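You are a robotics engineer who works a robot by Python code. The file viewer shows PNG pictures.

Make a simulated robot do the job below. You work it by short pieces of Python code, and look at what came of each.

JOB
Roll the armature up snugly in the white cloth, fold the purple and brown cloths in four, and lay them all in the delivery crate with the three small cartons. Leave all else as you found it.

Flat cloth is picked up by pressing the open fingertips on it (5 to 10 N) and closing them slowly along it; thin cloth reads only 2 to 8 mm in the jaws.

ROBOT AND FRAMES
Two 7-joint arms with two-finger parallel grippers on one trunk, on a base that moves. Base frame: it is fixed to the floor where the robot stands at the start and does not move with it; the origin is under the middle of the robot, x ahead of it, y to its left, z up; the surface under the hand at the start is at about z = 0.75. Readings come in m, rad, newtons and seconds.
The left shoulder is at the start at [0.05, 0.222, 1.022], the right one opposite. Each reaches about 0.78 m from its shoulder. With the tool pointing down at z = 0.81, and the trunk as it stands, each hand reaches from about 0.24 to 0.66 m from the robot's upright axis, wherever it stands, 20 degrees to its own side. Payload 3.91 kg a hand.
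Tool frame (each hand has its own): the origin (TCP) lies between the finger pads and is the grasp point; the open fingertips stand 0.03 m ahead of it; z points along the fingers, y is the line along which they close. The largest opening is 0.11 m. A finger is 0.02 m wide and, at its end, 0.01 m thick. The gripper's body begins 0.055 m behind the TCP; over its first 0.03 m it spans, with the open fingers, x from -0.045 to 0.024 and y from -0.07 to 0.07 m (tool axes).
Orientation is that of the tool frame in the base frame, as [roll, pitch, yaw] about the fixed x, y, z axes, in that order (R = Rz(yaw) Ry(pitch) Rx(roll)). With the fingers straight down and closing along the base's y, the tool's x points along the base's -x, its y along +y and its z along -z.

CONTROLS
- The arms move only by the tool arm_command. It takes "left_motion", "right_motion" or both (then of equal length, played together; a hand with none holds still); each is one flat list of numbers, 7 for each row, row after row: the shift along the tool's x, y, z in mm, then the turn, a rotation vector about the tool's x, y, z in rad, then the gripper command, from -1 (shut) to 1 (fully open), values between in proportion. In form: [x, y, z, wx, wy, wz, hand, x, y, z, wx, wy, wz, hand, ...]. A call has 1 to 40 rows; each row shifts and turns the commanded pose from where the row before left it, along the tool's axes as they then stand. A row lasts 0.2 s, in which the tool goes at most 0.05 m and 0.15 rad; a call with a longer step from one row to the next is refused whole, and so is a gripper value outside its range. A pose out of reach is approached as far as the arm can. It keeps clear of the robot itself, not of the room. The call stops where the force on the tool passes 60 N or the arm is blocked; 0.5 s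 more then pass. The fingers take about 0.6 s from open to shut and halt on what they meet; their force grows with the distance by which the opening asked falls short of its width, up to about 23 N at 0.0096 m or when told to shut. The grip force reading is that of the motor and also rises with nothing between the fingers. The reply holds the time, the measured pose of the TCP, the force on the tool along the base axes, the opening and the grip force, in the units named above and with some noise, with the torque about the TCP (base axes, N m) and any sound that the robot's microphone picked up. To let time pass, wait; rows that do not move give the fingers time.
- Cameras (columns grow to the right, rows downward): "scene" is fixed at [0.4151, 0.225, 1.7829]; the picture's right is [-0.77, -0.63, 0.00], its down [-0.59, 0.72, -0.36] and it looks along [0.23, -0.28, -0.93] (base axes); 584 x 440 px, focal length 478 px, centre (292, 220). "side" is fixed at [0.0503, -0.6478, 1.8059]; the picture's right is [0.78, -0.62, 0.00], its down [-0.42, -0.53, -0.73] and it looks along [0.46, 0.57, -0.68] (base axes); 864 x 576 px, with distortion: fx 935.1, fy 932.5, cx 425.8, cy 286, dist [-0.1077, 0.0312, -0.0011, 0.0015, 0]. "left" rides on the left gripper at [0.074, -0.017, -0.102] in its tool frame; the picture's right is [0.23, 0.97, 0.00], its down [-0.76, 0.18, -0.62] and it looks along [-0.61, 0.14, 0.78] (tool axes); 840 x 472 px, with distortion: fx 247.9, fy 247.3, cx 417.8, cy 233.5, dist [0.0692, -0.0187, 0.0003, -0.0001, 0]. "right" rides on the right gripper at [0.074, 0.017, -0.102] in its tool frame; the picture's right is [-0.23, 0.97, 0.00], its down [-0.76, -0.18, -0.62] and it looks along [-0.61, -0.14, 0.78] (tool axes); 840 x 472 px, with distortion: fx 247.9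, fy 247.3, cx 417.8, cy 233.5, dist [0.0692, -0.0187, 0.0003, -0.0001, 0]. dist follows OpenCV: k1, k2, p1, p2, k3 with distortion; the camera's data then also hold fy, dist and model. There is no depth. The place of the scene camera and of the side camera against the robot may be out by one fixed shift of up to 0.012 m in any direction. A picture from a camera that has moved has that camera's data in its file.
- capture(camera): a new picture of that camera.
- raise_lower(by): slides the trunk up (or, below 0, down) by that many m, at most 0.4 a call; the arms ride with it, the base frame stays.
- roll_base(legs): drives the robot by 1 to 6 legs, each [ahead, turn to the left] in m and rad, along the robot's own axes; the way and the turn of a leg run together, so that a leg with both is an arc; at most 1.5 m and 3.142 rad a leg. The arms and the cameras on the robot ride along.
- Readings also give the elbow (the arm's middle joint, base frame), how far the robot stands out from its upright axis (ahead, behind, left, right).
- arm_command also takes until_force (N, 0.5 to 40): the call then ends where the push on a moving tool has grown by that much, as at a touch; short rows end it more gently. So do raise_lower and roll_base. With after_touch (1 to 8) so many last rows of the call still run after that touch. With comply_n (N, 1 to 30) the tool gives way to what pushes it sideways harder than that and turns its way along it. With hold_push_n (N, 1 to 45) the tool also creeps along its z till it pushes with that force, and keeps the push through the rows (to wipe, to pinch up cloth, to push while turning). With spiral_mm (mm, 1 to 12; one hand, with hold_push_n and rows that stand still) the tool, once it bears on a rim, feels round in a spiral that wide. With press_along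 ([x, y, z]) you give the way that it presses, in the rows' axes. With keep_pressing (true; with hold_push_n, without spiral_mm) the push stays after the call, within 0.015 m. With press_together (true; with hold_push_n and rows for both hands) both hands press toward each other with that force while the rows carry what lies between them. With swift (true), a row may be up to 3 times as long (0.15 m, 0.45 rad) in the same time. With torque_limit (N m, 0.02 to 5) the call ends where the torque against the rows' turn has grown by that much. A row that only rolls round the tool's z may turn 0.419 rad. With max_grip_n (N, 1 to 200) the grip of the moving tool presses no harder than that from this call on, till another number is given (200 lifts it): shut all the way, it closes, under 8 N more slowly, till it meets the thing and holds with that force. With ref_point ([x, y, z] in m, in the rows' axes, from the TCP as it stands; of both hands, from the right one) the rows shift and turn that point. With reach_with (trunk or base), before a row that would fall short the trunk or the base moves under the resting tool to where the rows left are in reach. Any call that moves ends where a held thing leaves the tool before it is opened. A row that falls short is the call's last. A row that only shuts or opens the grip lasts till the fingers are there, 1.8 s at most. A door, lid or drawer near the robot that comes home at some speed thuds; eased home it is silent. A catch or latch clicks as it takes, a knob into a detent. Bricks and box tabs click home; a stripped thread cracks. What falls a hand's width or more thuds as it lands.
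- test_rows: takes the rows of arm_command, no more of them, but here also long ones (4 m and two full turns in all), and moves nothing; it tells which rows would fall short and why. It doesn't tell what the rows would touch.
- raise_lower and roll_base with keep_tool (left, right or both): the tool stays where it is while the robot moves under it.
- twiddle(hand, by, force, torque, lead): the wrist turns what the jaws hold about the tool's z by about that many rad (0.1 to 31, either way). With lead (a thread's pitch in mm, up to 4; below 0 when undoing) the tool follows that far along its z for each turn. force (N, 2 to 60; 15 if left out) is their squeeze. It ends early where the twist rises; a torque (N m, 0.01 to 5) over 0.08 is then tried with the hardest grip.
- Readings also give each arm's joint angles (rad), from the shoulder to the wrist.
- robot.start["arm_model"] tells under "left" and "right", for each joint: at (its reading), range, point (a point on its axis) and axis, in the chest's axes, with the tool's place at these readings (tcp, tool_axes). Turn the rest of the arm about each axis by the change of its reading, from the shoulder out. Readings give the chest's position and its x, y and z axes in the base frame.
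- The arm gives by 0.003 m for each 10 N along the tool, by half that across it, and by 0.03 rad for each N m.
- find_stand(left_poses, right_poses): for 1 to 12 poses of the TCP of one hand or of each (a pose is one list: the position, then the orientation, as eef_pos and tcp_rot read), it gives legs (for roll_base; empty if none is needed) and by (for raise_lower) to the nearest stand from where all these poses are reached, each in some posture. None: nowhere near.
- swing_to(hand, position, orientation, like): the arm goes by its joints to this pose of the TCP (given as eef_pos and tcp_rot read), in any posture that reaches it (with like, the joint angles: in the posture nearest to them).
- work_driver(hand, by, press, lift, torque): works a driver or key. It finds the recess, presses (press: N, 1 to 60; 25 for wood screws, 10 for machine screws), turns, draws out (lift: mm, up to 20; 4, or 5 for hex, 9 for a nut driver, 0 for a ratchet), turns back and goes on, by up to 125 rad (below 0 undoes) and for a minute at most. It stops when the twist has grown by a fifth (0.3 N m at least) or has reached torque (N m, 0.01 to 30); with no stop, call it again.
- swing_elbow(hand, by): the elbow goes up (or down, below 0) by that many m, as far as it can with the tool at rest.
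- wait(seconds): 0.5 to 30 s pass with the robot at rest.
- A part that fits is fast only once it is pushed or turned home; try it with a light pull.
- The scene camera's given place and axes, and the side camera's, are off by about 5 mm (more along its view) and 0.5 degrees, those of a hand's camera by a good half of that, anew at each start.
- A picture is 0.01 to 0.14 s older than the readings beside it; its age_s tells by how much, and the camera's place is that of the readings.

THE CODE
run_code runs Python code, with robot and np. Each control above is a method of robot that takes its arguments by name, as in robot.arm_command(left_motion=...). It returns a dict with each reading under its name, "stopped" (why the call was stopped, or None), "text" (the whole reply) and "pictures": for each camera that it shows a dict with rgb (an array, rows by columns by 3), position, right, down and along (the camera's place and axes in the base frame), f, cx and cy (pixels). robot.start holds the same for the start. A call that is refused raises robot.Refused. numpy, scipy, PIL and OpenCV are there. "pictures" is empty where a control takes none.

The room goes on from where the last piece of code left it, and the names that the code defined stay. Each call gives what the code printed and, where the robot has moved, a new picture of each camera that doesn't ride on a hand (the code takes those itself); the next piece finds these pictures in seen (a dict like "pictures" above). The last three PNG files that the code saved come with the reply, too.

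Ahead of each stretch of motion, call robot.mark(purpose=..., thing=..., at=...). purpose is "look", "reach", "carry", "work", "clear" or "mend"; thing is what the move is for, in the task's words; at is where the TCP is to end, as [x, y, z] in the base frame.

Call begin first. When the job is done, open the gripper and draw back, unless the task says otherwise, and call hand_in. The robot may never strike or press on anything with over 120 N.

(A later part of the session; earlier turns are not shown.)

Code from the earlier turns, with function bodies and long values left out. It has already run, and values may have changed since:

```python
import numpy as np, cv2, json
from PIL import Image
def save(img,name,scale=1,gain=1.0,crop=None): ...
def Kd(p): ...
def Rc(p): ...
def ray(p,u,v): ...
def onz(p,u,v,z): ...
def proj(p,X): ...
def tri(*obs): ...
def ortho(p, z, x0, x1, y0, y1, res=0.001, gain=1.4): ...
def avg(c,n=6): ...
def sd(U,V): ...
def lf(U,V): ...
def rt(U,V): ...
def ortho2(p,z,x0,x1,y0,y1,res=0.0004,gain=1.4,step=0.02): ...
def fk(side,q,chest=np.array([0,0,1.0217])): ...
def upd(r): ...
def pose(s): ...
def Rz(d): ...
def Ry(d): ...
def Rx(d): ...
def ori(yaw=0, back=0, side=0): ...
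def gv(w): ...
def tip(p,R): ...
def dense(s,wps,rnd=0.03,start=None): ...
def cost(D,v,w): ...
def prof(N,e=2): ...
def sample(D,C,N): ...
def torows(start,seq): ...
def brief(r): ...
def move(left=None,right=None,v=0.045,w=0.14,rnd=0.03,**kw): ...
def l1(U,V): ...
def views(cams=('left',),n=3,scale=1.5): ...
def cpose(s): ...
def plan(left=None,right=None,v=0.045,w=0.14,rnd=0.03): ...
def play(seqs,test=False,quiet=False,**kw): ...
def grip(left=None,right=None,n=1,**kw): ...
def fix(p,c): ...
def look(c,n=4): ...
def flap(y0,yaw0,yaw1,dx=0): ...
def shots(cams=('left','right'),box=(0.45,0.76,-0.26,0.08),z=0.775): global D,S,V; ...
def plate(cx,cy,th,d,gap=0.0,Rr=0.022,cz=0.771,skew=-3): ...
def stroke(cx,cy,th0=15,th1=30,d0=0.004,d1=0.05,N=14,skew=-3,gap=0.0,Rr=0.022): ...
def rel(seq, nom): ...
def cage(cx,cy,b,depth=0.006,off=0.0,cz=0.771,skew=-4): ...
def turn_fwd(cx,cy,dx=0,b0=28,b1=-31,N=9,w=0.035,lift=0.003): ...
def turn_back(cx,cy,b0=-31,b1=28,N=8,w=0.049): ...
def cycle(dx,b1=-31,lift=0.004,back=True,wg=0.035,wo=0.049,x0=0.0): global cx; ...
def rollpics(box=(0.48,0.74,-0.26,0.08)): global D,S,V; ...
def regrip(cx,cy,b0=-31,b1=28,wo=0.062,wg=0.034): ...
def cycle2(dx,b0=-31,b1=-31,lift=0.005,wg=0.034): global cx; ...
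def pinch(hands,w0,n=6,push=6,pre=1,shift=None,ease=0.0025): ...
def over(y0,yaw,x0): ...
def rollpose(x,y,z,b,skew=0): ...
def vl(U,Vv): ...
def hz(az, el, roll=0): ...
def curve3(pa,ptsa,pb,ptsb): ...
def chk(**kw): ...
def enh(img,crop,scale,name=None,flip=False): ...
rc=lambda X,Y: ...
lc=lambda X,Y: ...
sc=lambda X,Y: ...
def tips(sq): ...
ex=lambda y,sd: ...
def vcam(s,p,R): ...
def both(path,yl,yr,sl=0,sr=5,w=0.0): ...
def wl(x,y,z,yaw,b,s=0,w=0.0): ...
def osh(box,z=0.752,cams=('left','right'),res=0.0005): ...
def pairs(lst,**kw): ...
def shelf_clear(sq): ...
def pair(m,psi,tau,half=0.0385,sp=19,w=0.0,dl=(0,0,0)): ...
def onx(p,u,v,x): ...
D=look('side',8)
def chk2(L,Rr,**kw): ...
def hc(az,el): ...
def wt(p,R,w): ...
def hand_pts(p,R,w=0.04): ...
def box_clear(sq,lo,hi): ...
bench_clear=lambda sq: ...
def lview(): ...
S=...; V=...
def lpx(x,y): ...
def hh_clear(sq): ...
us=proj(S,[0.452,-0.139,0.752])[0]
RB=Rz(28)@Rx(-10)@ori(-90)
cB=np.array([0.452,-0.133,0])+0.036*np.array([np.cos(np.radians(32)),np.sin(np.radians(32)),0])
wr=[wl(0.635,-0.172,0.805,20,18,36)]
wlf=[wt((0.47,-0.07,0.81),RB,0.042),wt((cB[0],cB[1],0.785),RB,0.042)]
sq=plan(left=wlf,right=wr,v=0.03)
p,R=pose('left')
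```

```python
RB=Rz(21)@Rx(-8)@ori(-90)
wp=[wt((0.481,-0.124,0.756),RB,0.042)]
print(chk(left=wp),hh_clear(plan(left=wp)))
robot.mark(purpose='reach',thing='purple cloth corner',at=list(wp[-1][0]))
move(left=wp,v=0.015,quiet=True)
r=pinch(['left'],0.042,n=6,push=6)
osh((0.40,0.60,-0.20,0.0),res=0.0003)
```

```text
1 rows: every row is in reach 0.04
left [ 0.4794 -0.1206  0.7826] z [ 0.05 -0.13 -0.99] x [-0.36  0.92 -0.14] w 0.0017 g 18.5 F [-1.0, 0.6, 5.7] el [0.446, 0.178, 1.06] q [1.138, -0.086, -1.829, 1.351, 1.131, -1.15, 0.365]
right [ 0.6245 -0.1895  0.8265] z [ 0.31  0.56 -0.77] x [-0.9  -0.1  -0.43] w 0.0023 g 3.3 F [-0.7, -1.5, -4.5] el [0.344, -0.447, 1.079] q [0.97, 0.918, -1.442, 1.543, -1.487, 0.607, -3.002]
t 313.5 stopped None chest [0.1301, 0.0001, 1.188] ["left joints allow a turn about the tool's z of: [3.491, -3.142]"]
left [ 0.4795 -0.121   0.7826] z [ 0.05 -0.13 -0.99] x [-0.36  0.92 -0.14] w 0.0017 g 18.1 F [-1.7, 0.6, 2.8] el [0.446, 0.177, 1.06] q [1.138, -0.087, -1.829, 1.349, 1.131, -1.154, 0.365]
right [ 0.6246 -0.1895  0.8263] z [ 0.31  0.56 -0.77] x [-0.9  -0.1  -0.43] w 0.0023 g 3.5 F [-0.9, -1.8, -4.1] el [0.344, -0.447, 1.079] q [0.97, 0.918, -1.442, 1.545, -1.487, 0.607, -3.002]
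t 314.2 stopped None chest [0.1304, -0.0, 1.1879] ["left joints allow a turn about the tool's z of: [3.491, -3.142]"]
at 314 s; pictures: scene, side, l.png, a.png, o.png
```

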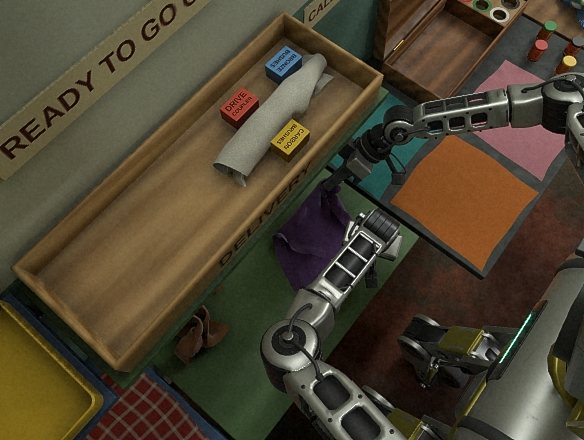

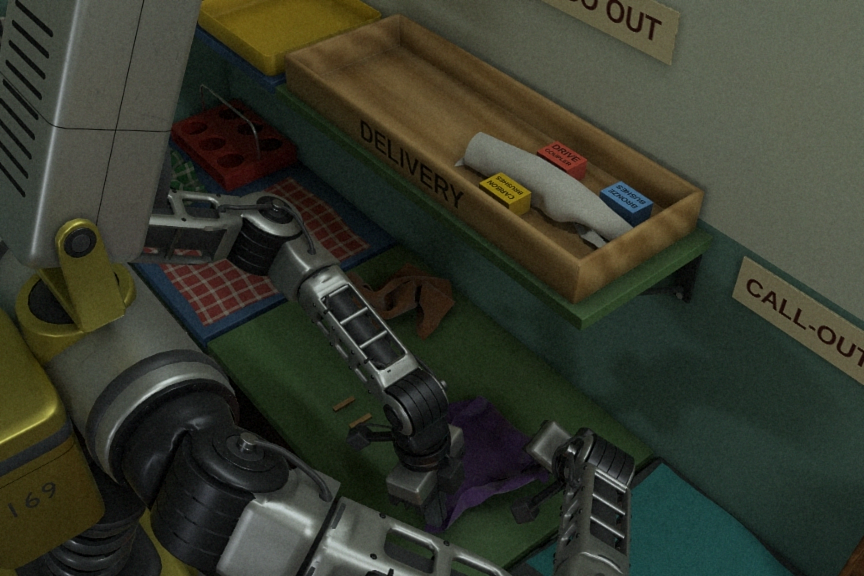

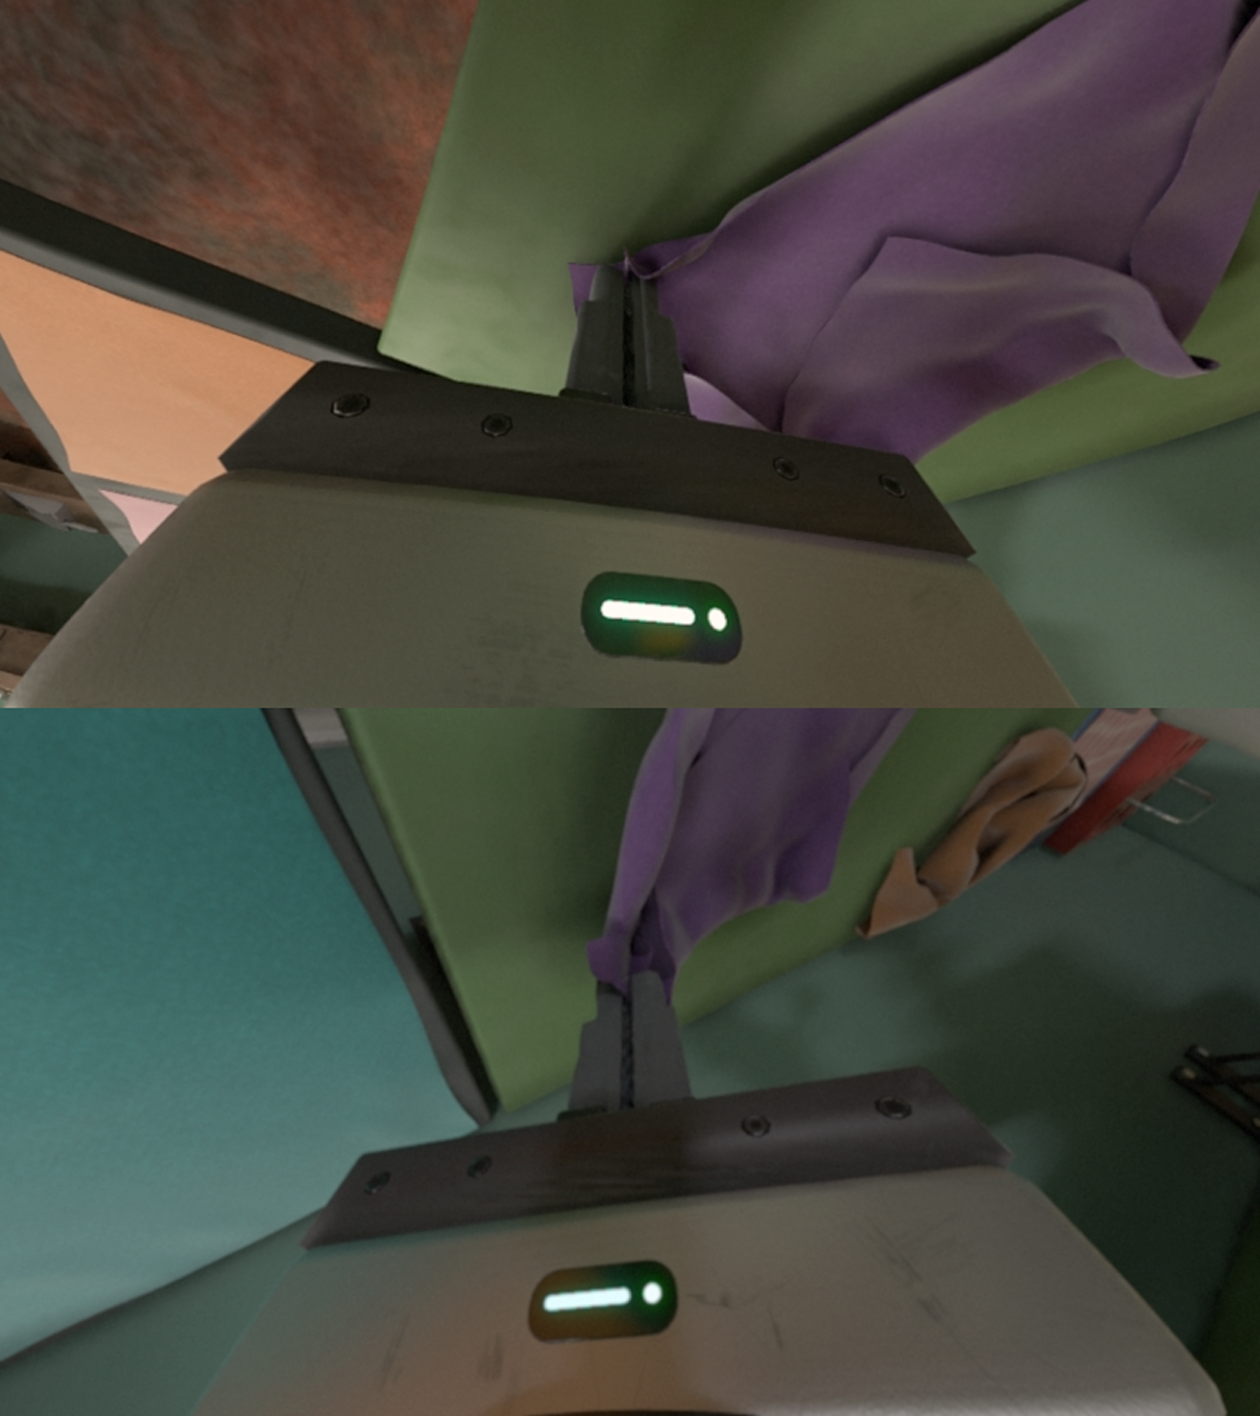

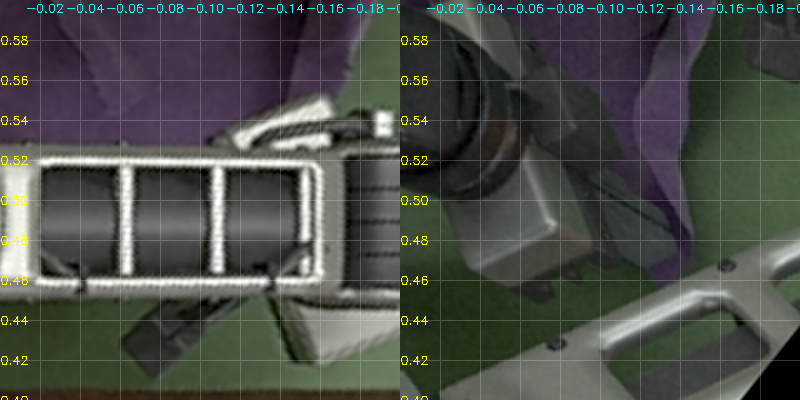

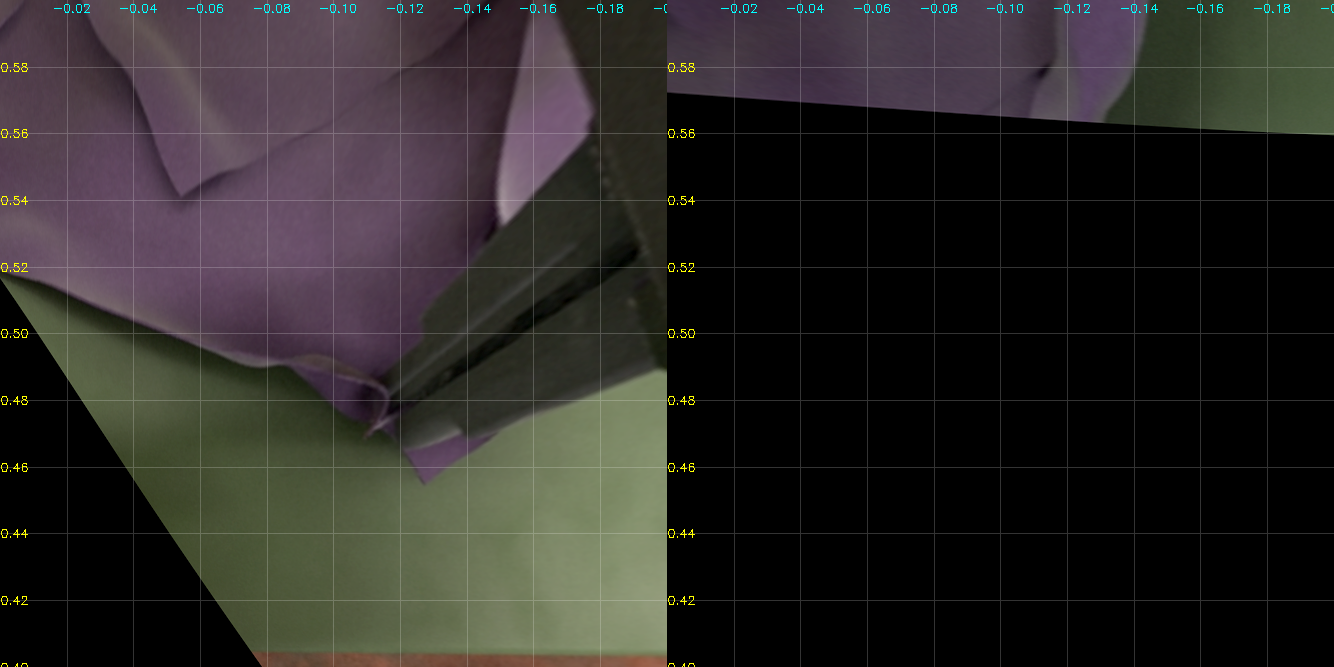

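```python
wlf=[wl(0.475,-0.10,0.80,-75,0,-8),wl(0.46,-0.02,0.90,-100,3,-8),wl(0.44,0.028,1.01,-120,5,-8)]
wr=[wl(0.60,-0.178,0.82,12,20,28),wl(0.51,-0.185,0.90,-3,15,16),wl(0.44,-0.185,1.01,-15,5,8)]
sq=plan(left=wlf,right=wr,v=0.03)
play(sq,test=True);print(shelf_clear(sq),hh_clear(sq))
def sep(sq): return np.round([np.linalg.norm((a[0]+0.03*a[1][:,2])-(b[0]+0.03*b[1][:,2])) for a,b in zip(sq['left'],sq['right'])],3)
print(sep(sq))
```

```text
12 rows: every row is in reach
{'left': np.float64(0.063), 'right': np.float64(0.06)} 0.039
[0.161 0.15  0.142 0.143 0.148 0.158 0.17  0.181 0.191 0.202 0.209 0.213]
at 314 s; pictures: scene, side
```

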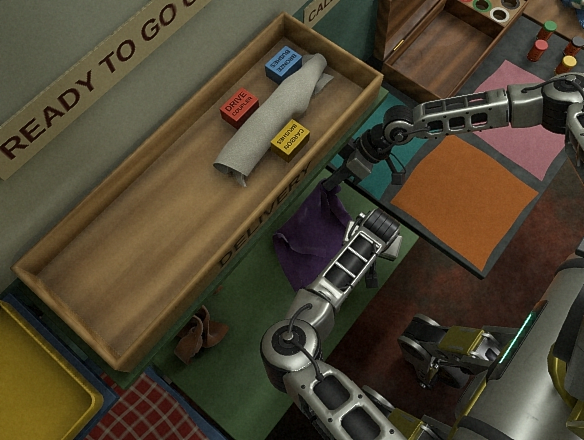

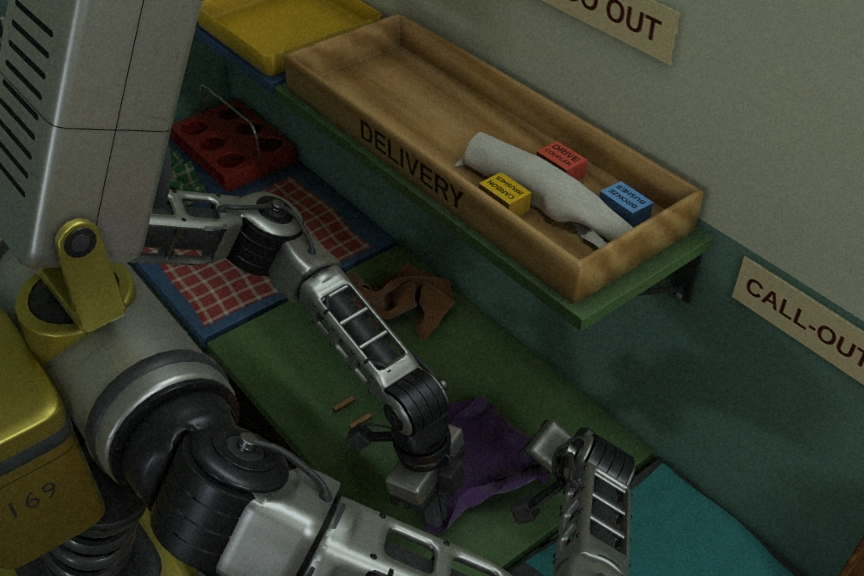

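```python
robot.mark(purpose='work',thing='purple cloth',at=list(wlf[-1][0]))
play(sq)
shots(box=(0.34,0.66,-0.26,0.10),z=0.752)
save(np.vstack([V[c]['rgb'][0:300,200:660] for c in('left','right')]),'l.png',2.2,1.5)
a=enh(S['rgb'],(300,190,450,330),6);b=enh(D['rgb'],(330,330,570,554),3.75)
Image.fromarray(np.hstack([a,b])).save('a.png')
```

```text
left [0.4363 0.0332 1.0387] z [ 0.09 -0.15 -0.98] x [ 0.5   0.86 -0.09] w 0.0017 g 18.1 F [0.0, -5.8, -2.5] el [0.448, 0.349, 1.221] q [1.691, 0.506, -1.536, 2.243, 1.597, -1.443, -0.342]
right [ 0.436  -0.189   1.0389] z [ 0.09  0.15 -0.99] x [-0.96  0.27 -0.04] w 0.0038 g 6.8 F [0.8, 2.8, -4.3] el [0.322, -0.485, 1.179] q [1.466, 1.141, -1.285, 2.428, -1.496, 1.56, -1.587]
t 317.0 stopped None chest [0.1303, 0.0001, 1.1879] ["left joints allow a turn about the tool's z of: [2.618, -3.316]", "right joints allow a turn about the tool's z of: [4.538, -1.396]"]
at 318 s; pictures: scene, side, l.png, a.png
```

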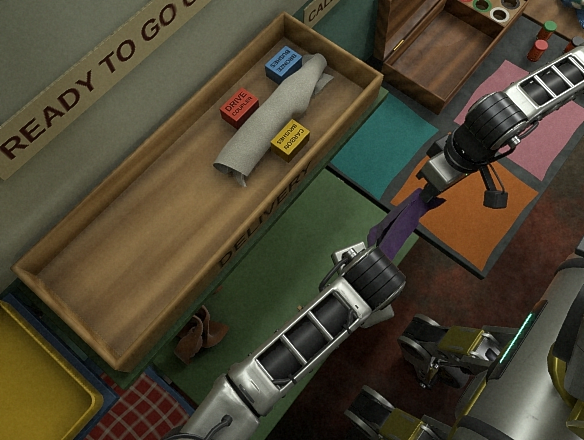

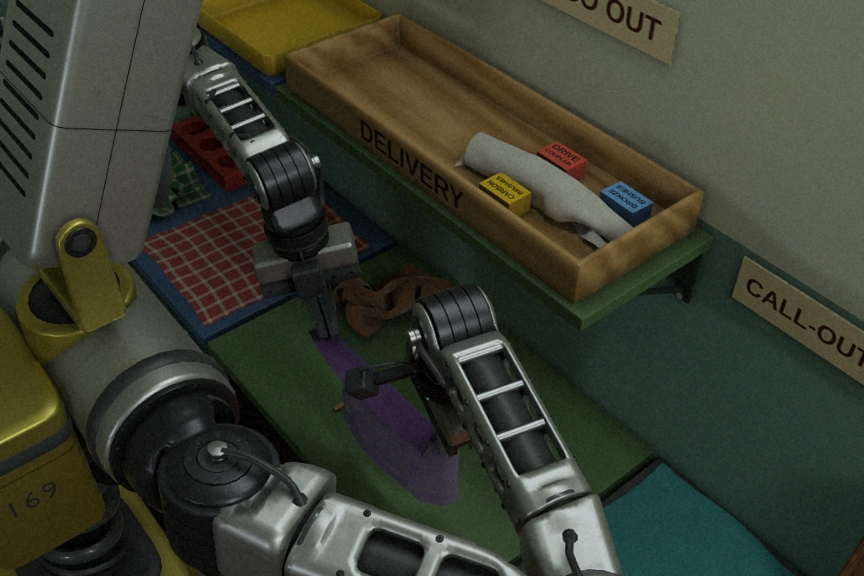

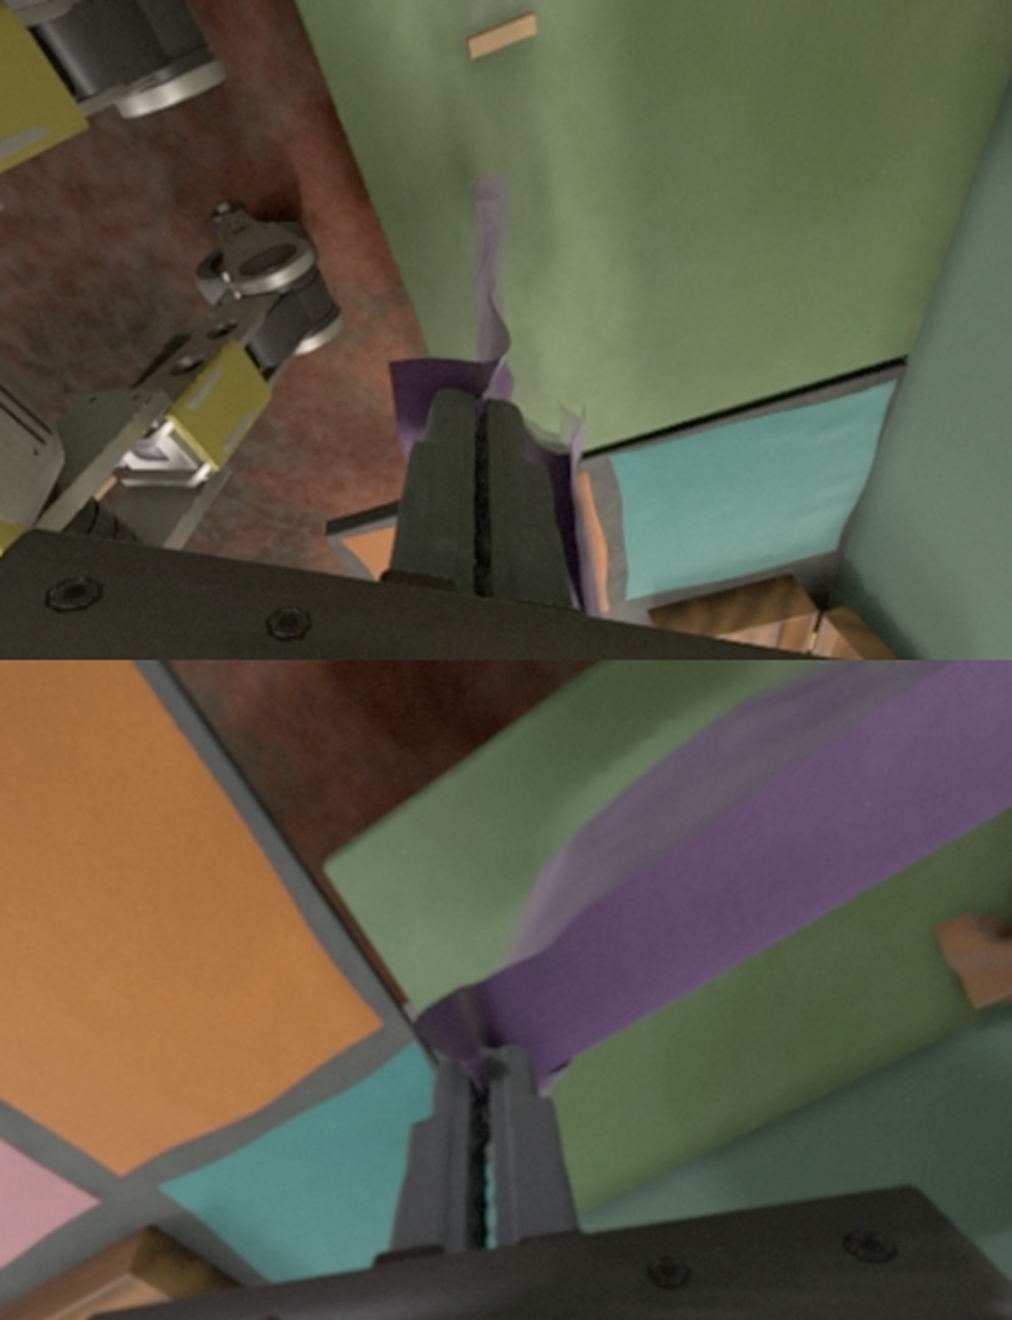

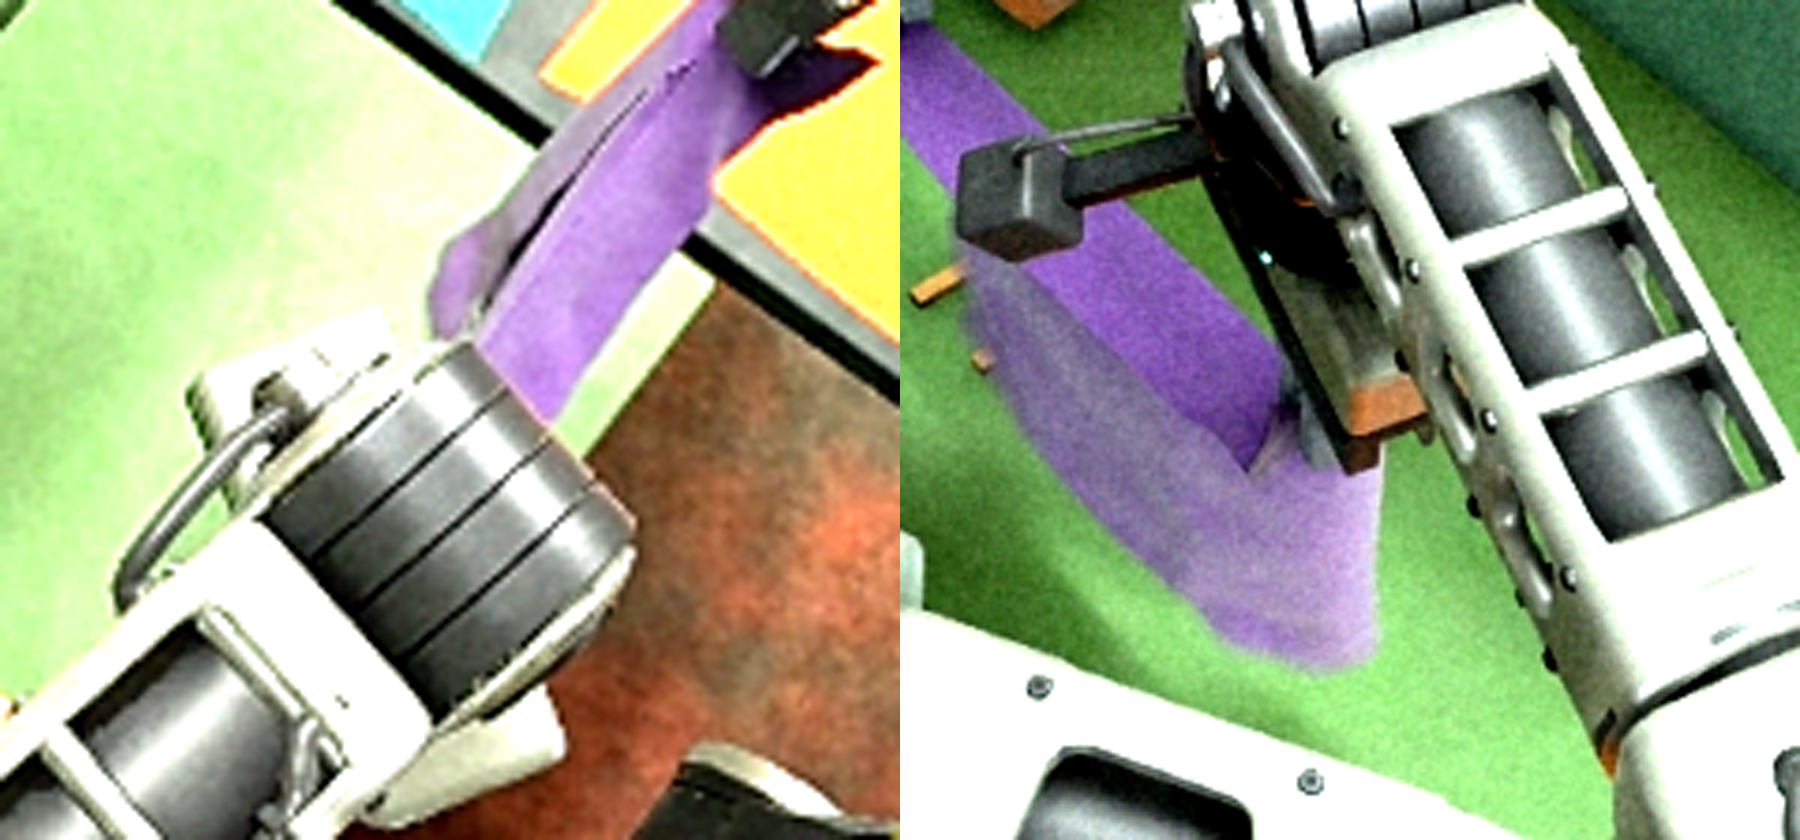

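```python
shots(box=(0.34,0.66,-0.26,0.10),z=0.752)
save(np.vstack([V[c]['rgb'][0:300,200:760] for c in('left','right')]),'l.png',2.2,1.5)
a=enh(S['rgb'],(320,160,470,300),6);b=enh(D['rgb'],(280,310,520,534),3.75)
Image.fromarray(np.hstack([a,b])).save('a.png')
```

```text
at 319 s; pictures: l.png, a.png
```

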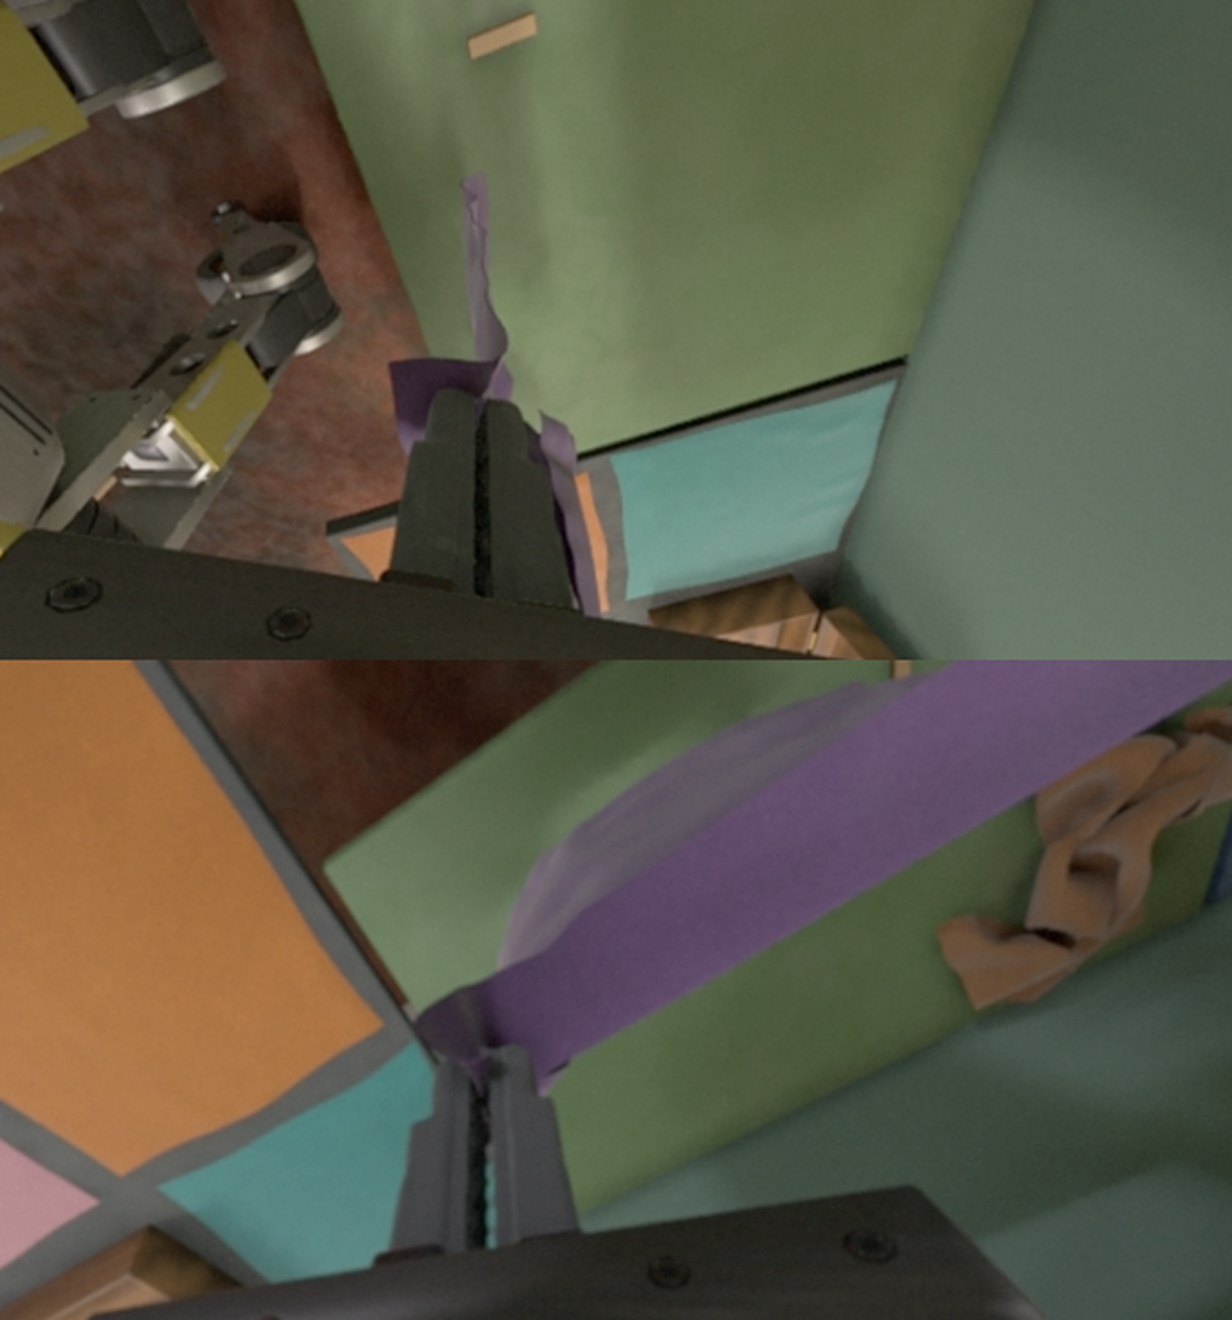

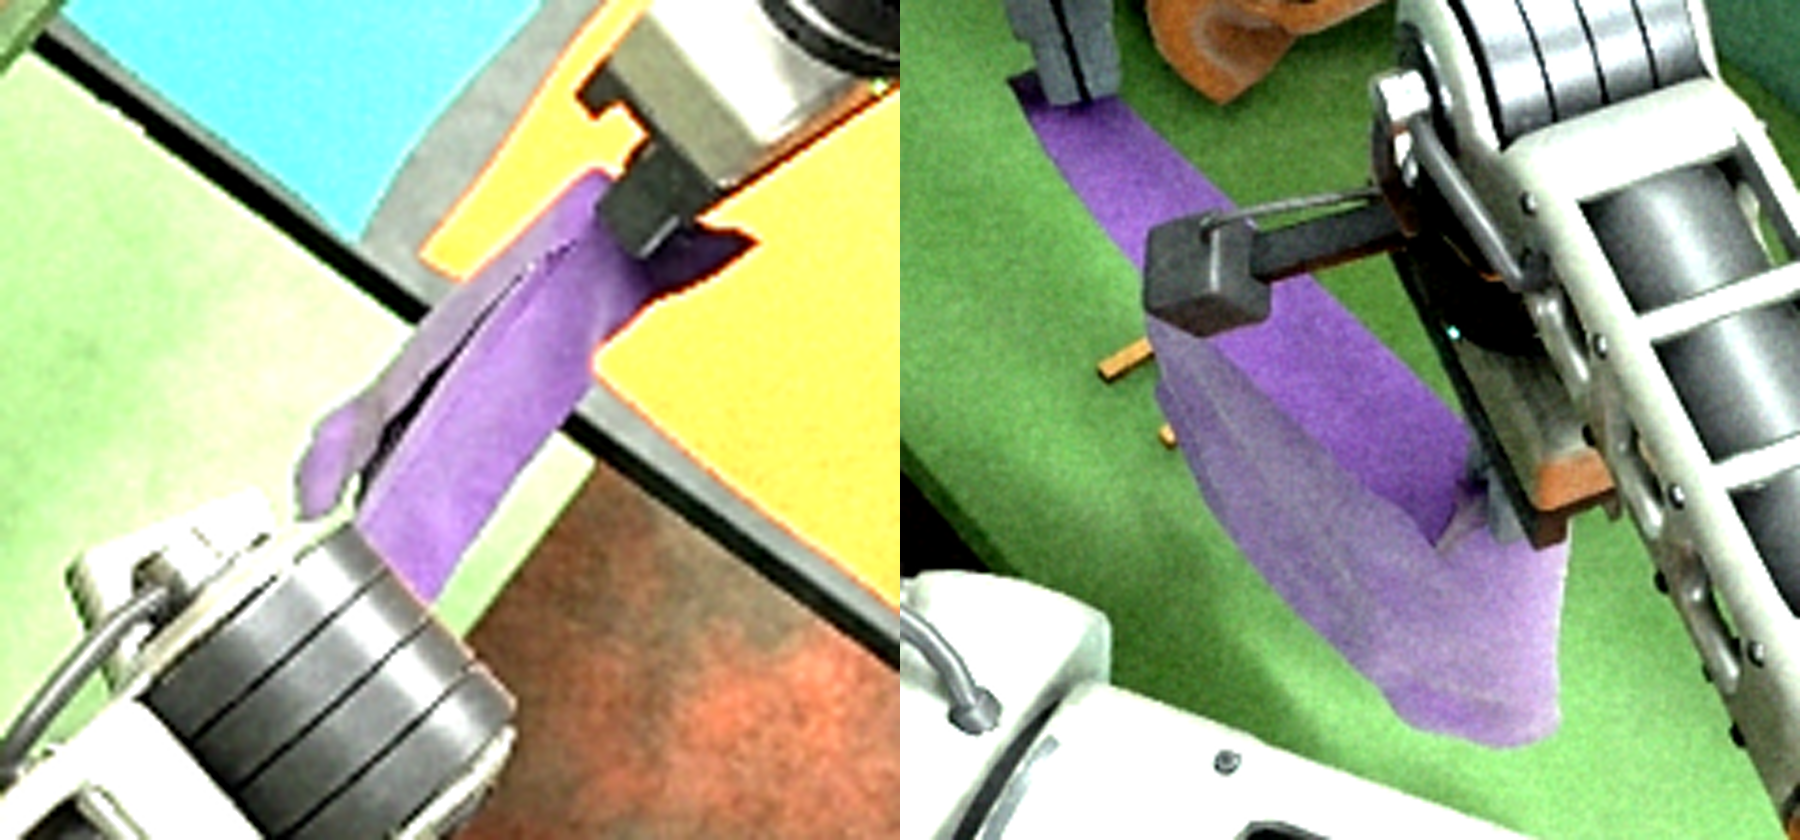

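```python
r=upd(robot.wait(seconds=3));brief(r)
V=views(('left','right'),n=1);S=look('scene',1);D=look('side',1)
save(np.vstack([V[c]['rgb'][0:300,200:760] for c in('left','right')]),'l.png',2.2,1.5)
a=enh(S['rgb'],(320,160,470,300),6);b=enh(D['rgb'],(280,310,520,534),3.75)
Image.fromarray(np.hstack([a,b])).save('a.png')
```

```text
left [0.4364 0.0332 1.0387] z [ 0.09 -0.15 -0.98] x [ 0.5   0.86 -0.09] w 0.0017 g 18.4 F [0.1, -5.8, -2.6] el [0.448, 0.349, 1.221] q [1.691, 0.506, -1.536, 2.243, 1.597, -1.443, -0.342]
right [ 0.4361 -0.1891  1.0388] z [ 0.08  0.15 -0.99] x [-0.96  0.27 -0.04] w 0.0038 g 6.2 F [0.9, 2.8, -4.2] el [0.322, -0.485, 1.179] q [1.466, 1.141, -1.285, 2.426, -1.496, 1.56, -1.587]
t 322.0 stopped None chest [0.1304, -0.0, 1.1879] []
at 322 s; pictures: scene, side, l.png, a.png
```

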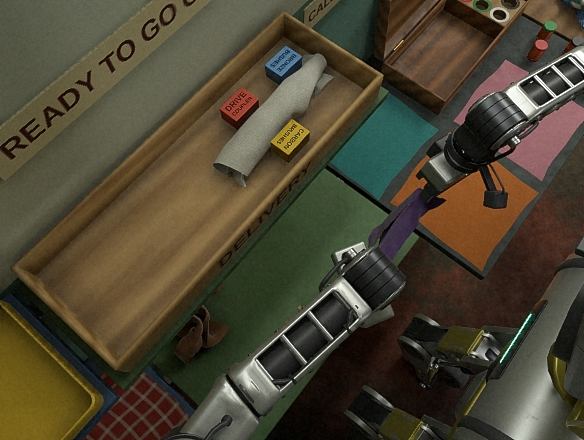

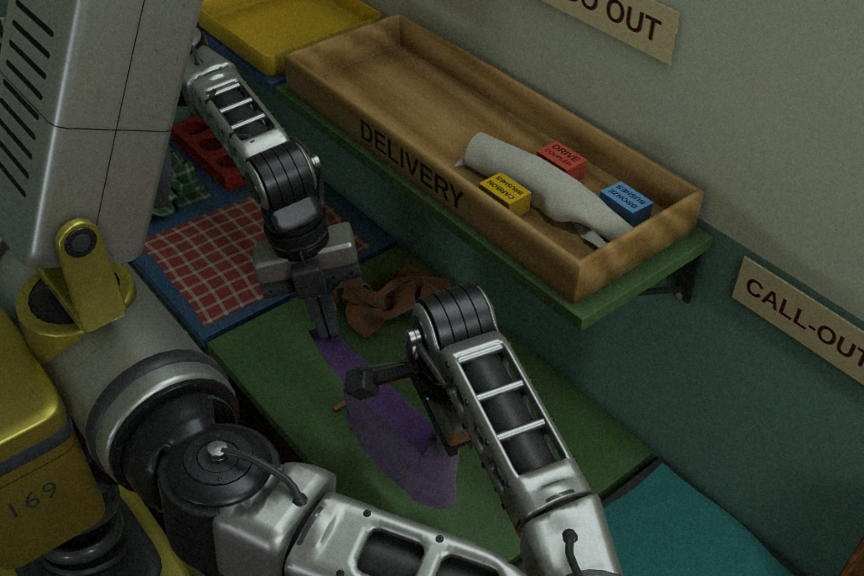

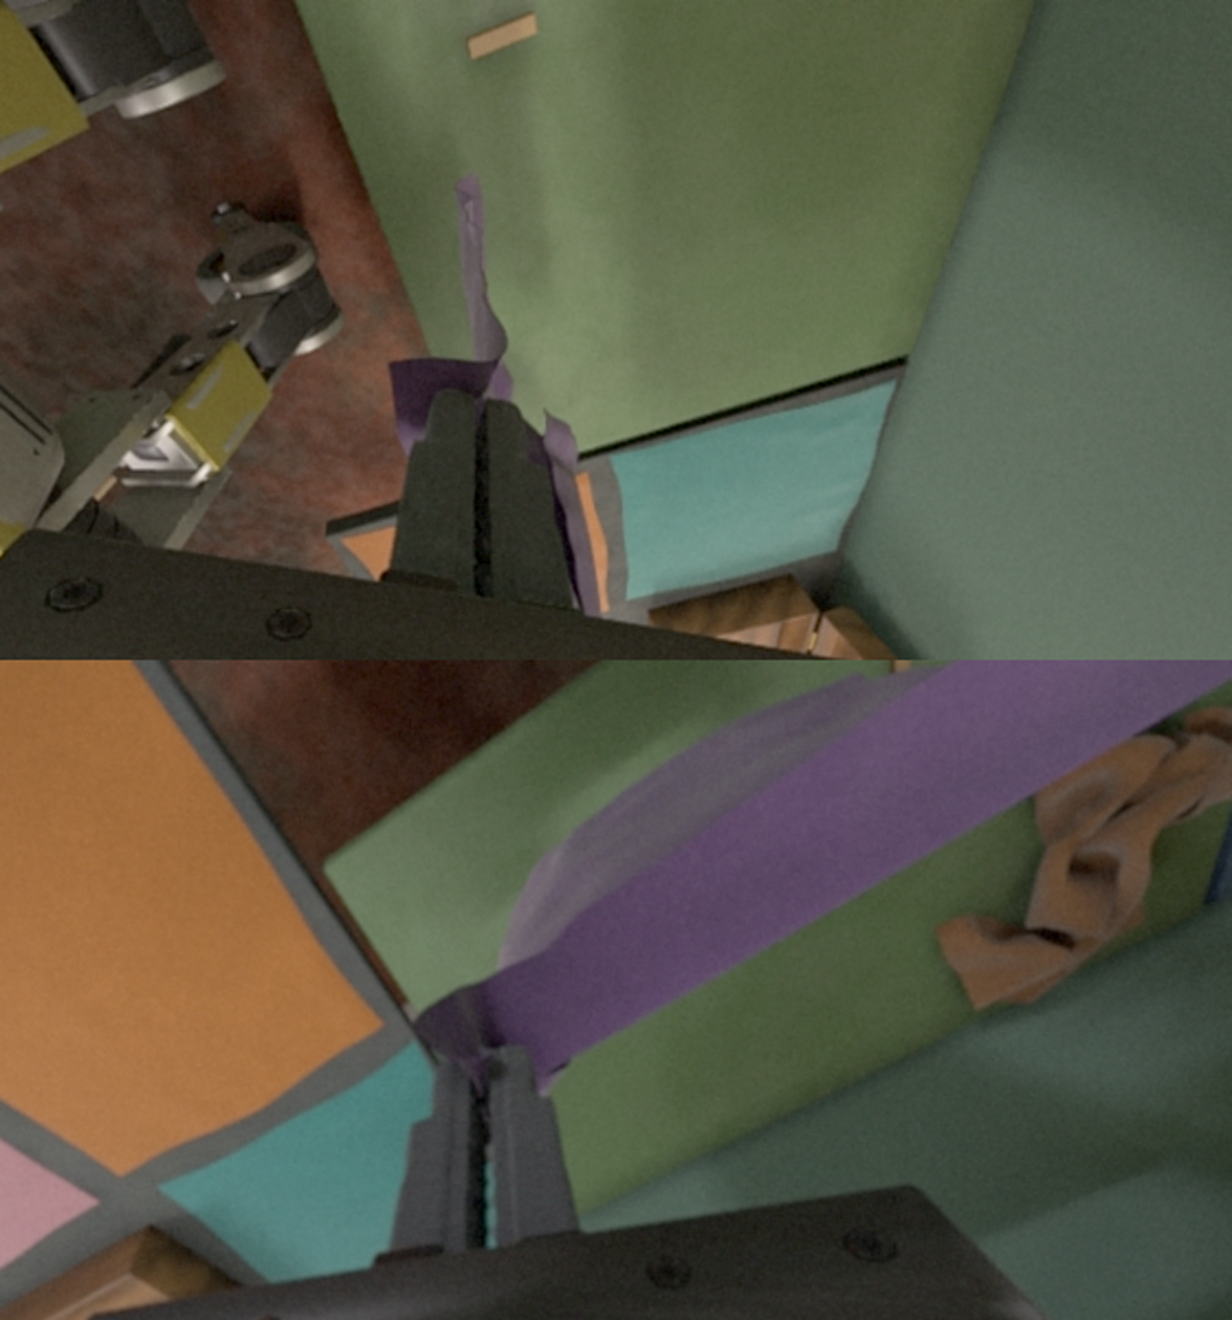

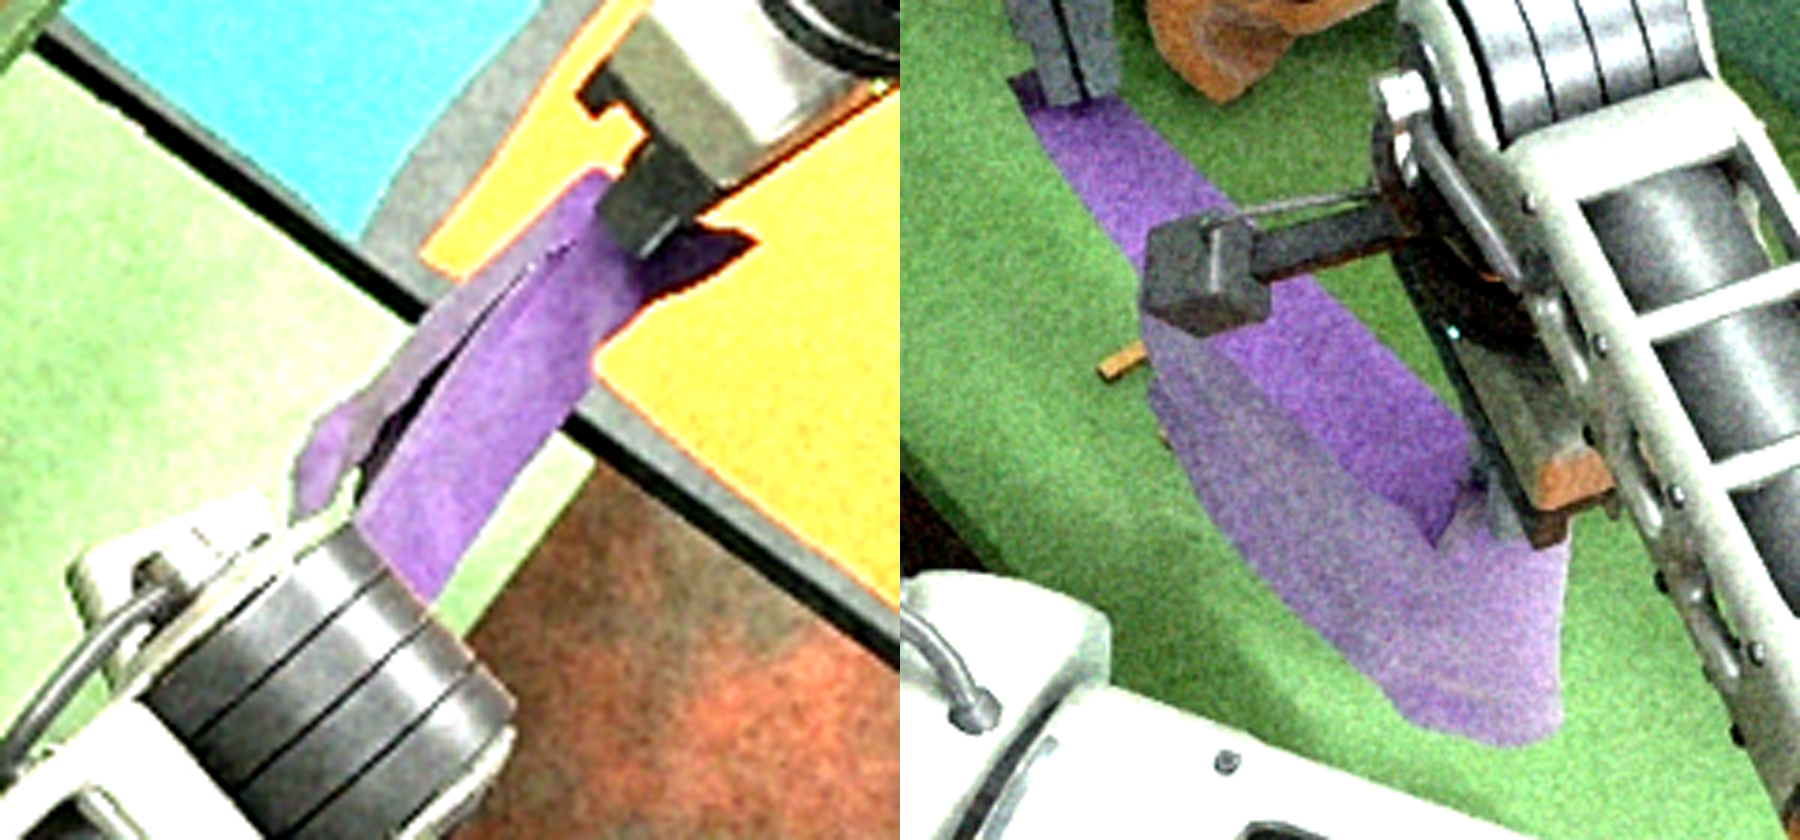

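```python
Lp=lambda x,y:(V['left'],200+x/2.2,y/2.2);Rp=lambda x,y:(V['right'],200+x/2.2,(y-660)/2.2)
Sp=lambda x,y:(S,320+x/6,160+y/6);Dp=lambda x,y:(D,280+(x-900)/3.75,310+y/3.75)
print('A',tri(Lp(474,176),Dp(1148,398)),tri(Lp(474,176),Rp(868,674)))
print('C',tri(Lp(546,410),Dp(1560,725)),tri(Lp(546,410),Dp(1410,722)),tri(Lp(546,410),Sp(295,515)))
print('D',tri(Sp(757,240),Dp(1440,548)),tri(Sp(757,240),Rp(415,1020)))
print('B',tri(Lp(390,362),Dp(1005,80)))
for s in('left','right'):
    p,R=pose(s);print(s,p+0.03*R[:,2])
```

```text
A (array([0.4598, 0.0363, 0.826 ]), [0.0029, 0.0029]) (array([0.4601, 0.0384, 0.8354]), [0.0022, 0.0022])
C (array([ 0.4847, -0.1435,  0.7932]), [0.0124, 0.0124]) (array([ 0.4625, -0.1215,  0.8085]), [0.0099, 0.0099]) (array([ 0.4732, -0.1162,  0.8213]), [0.0021, 0.0021])
D (array([ 0.406 , -0.1958,  1.0233]), [0.0006, 0.0006]) (array([ 0.4043, -0.1861,  1.0363]), [0.0033, 0.0033])
B (array([0.4223, 0.0506, 1.0005]), [0.0005, 0.0005])
left [0.43908588 0.02867373 1.00916529]
right [ 0.43864342 -0.18461488  1.00924641]
at 322 s; pictures: none, as the robot has not moved
```

```python
wlf=[wl(0.437,0.026,1.0,-110,5,-8)]
wr=[wl(0.437,-0.180,1.0,-78,5,8)]
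sq=plan(left=wlf,right=wr,v=0.03,w=0.14)
play(sq,test=True);print(shelf_clear(sq),hh_clear(sq),sep(sq))
robot.mark(purpose='work',thing='purple cloth',at=list(wr[-1][0]))
play(sq)
import time;time.sleep(1.5)
def hang():
    global V,S,D
    V=views(('left','right'),n=1);S=look('scene',2);D=look('side',2)
    save(np.vstack([V[c]['rgb'][0:300,200:760] for c in('left','right')]),'l.png',2.2,1.5)
    a=enh(S['rgb'],(320,160,470,300),6);b=enh(D['rgb'],(280,310,520,534),3.75)
    Image.fromarray(np.hstack([a,b])).save('a.png')
hang()
```

```text
10 rows: every row is in reach
{'left': np.float64(0.071), 'right': np.float64(0.065)} 0.086 [0.213 0.212 0.211 0.21  0.209 0.209 0.208 0.207 0.206 0.206]
left [0.4335 0.0312 1.0278] z [ 0.09 -0.15 -0.98] x [ 0.34  0.93 -0.11] w 0.0017 g 18.5 F [-1.8, -0.3, -0.2] el [0.45, 0.346, 1.215] q [1.67, 0.496, -1.557, 2.253, 1.56, -1.435, -0.147]
right [ 0.4339 -0.1855  1.028 ] z [ 0.09  0.15 -0.99] x [-0.2   0.97  0.13] w 0.0026 g 4.3 F [0.9, 1.4, -1.2] el [0.324, -0.483, 1.175] q [1.449, 1.131, -1.311, 2.442, -1.538, 1.543, -0.461]
t 324.9 stopped None chest [0.1304, -0.0001, 1.1874] ["left joints allow a turn about the tool's z of: [2.793, -3.142]", "right joints allow a turn about the tool's z of: [3.316, -2.443]"]
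at 325 s; pictures: scene, side, l.png, a.png
```

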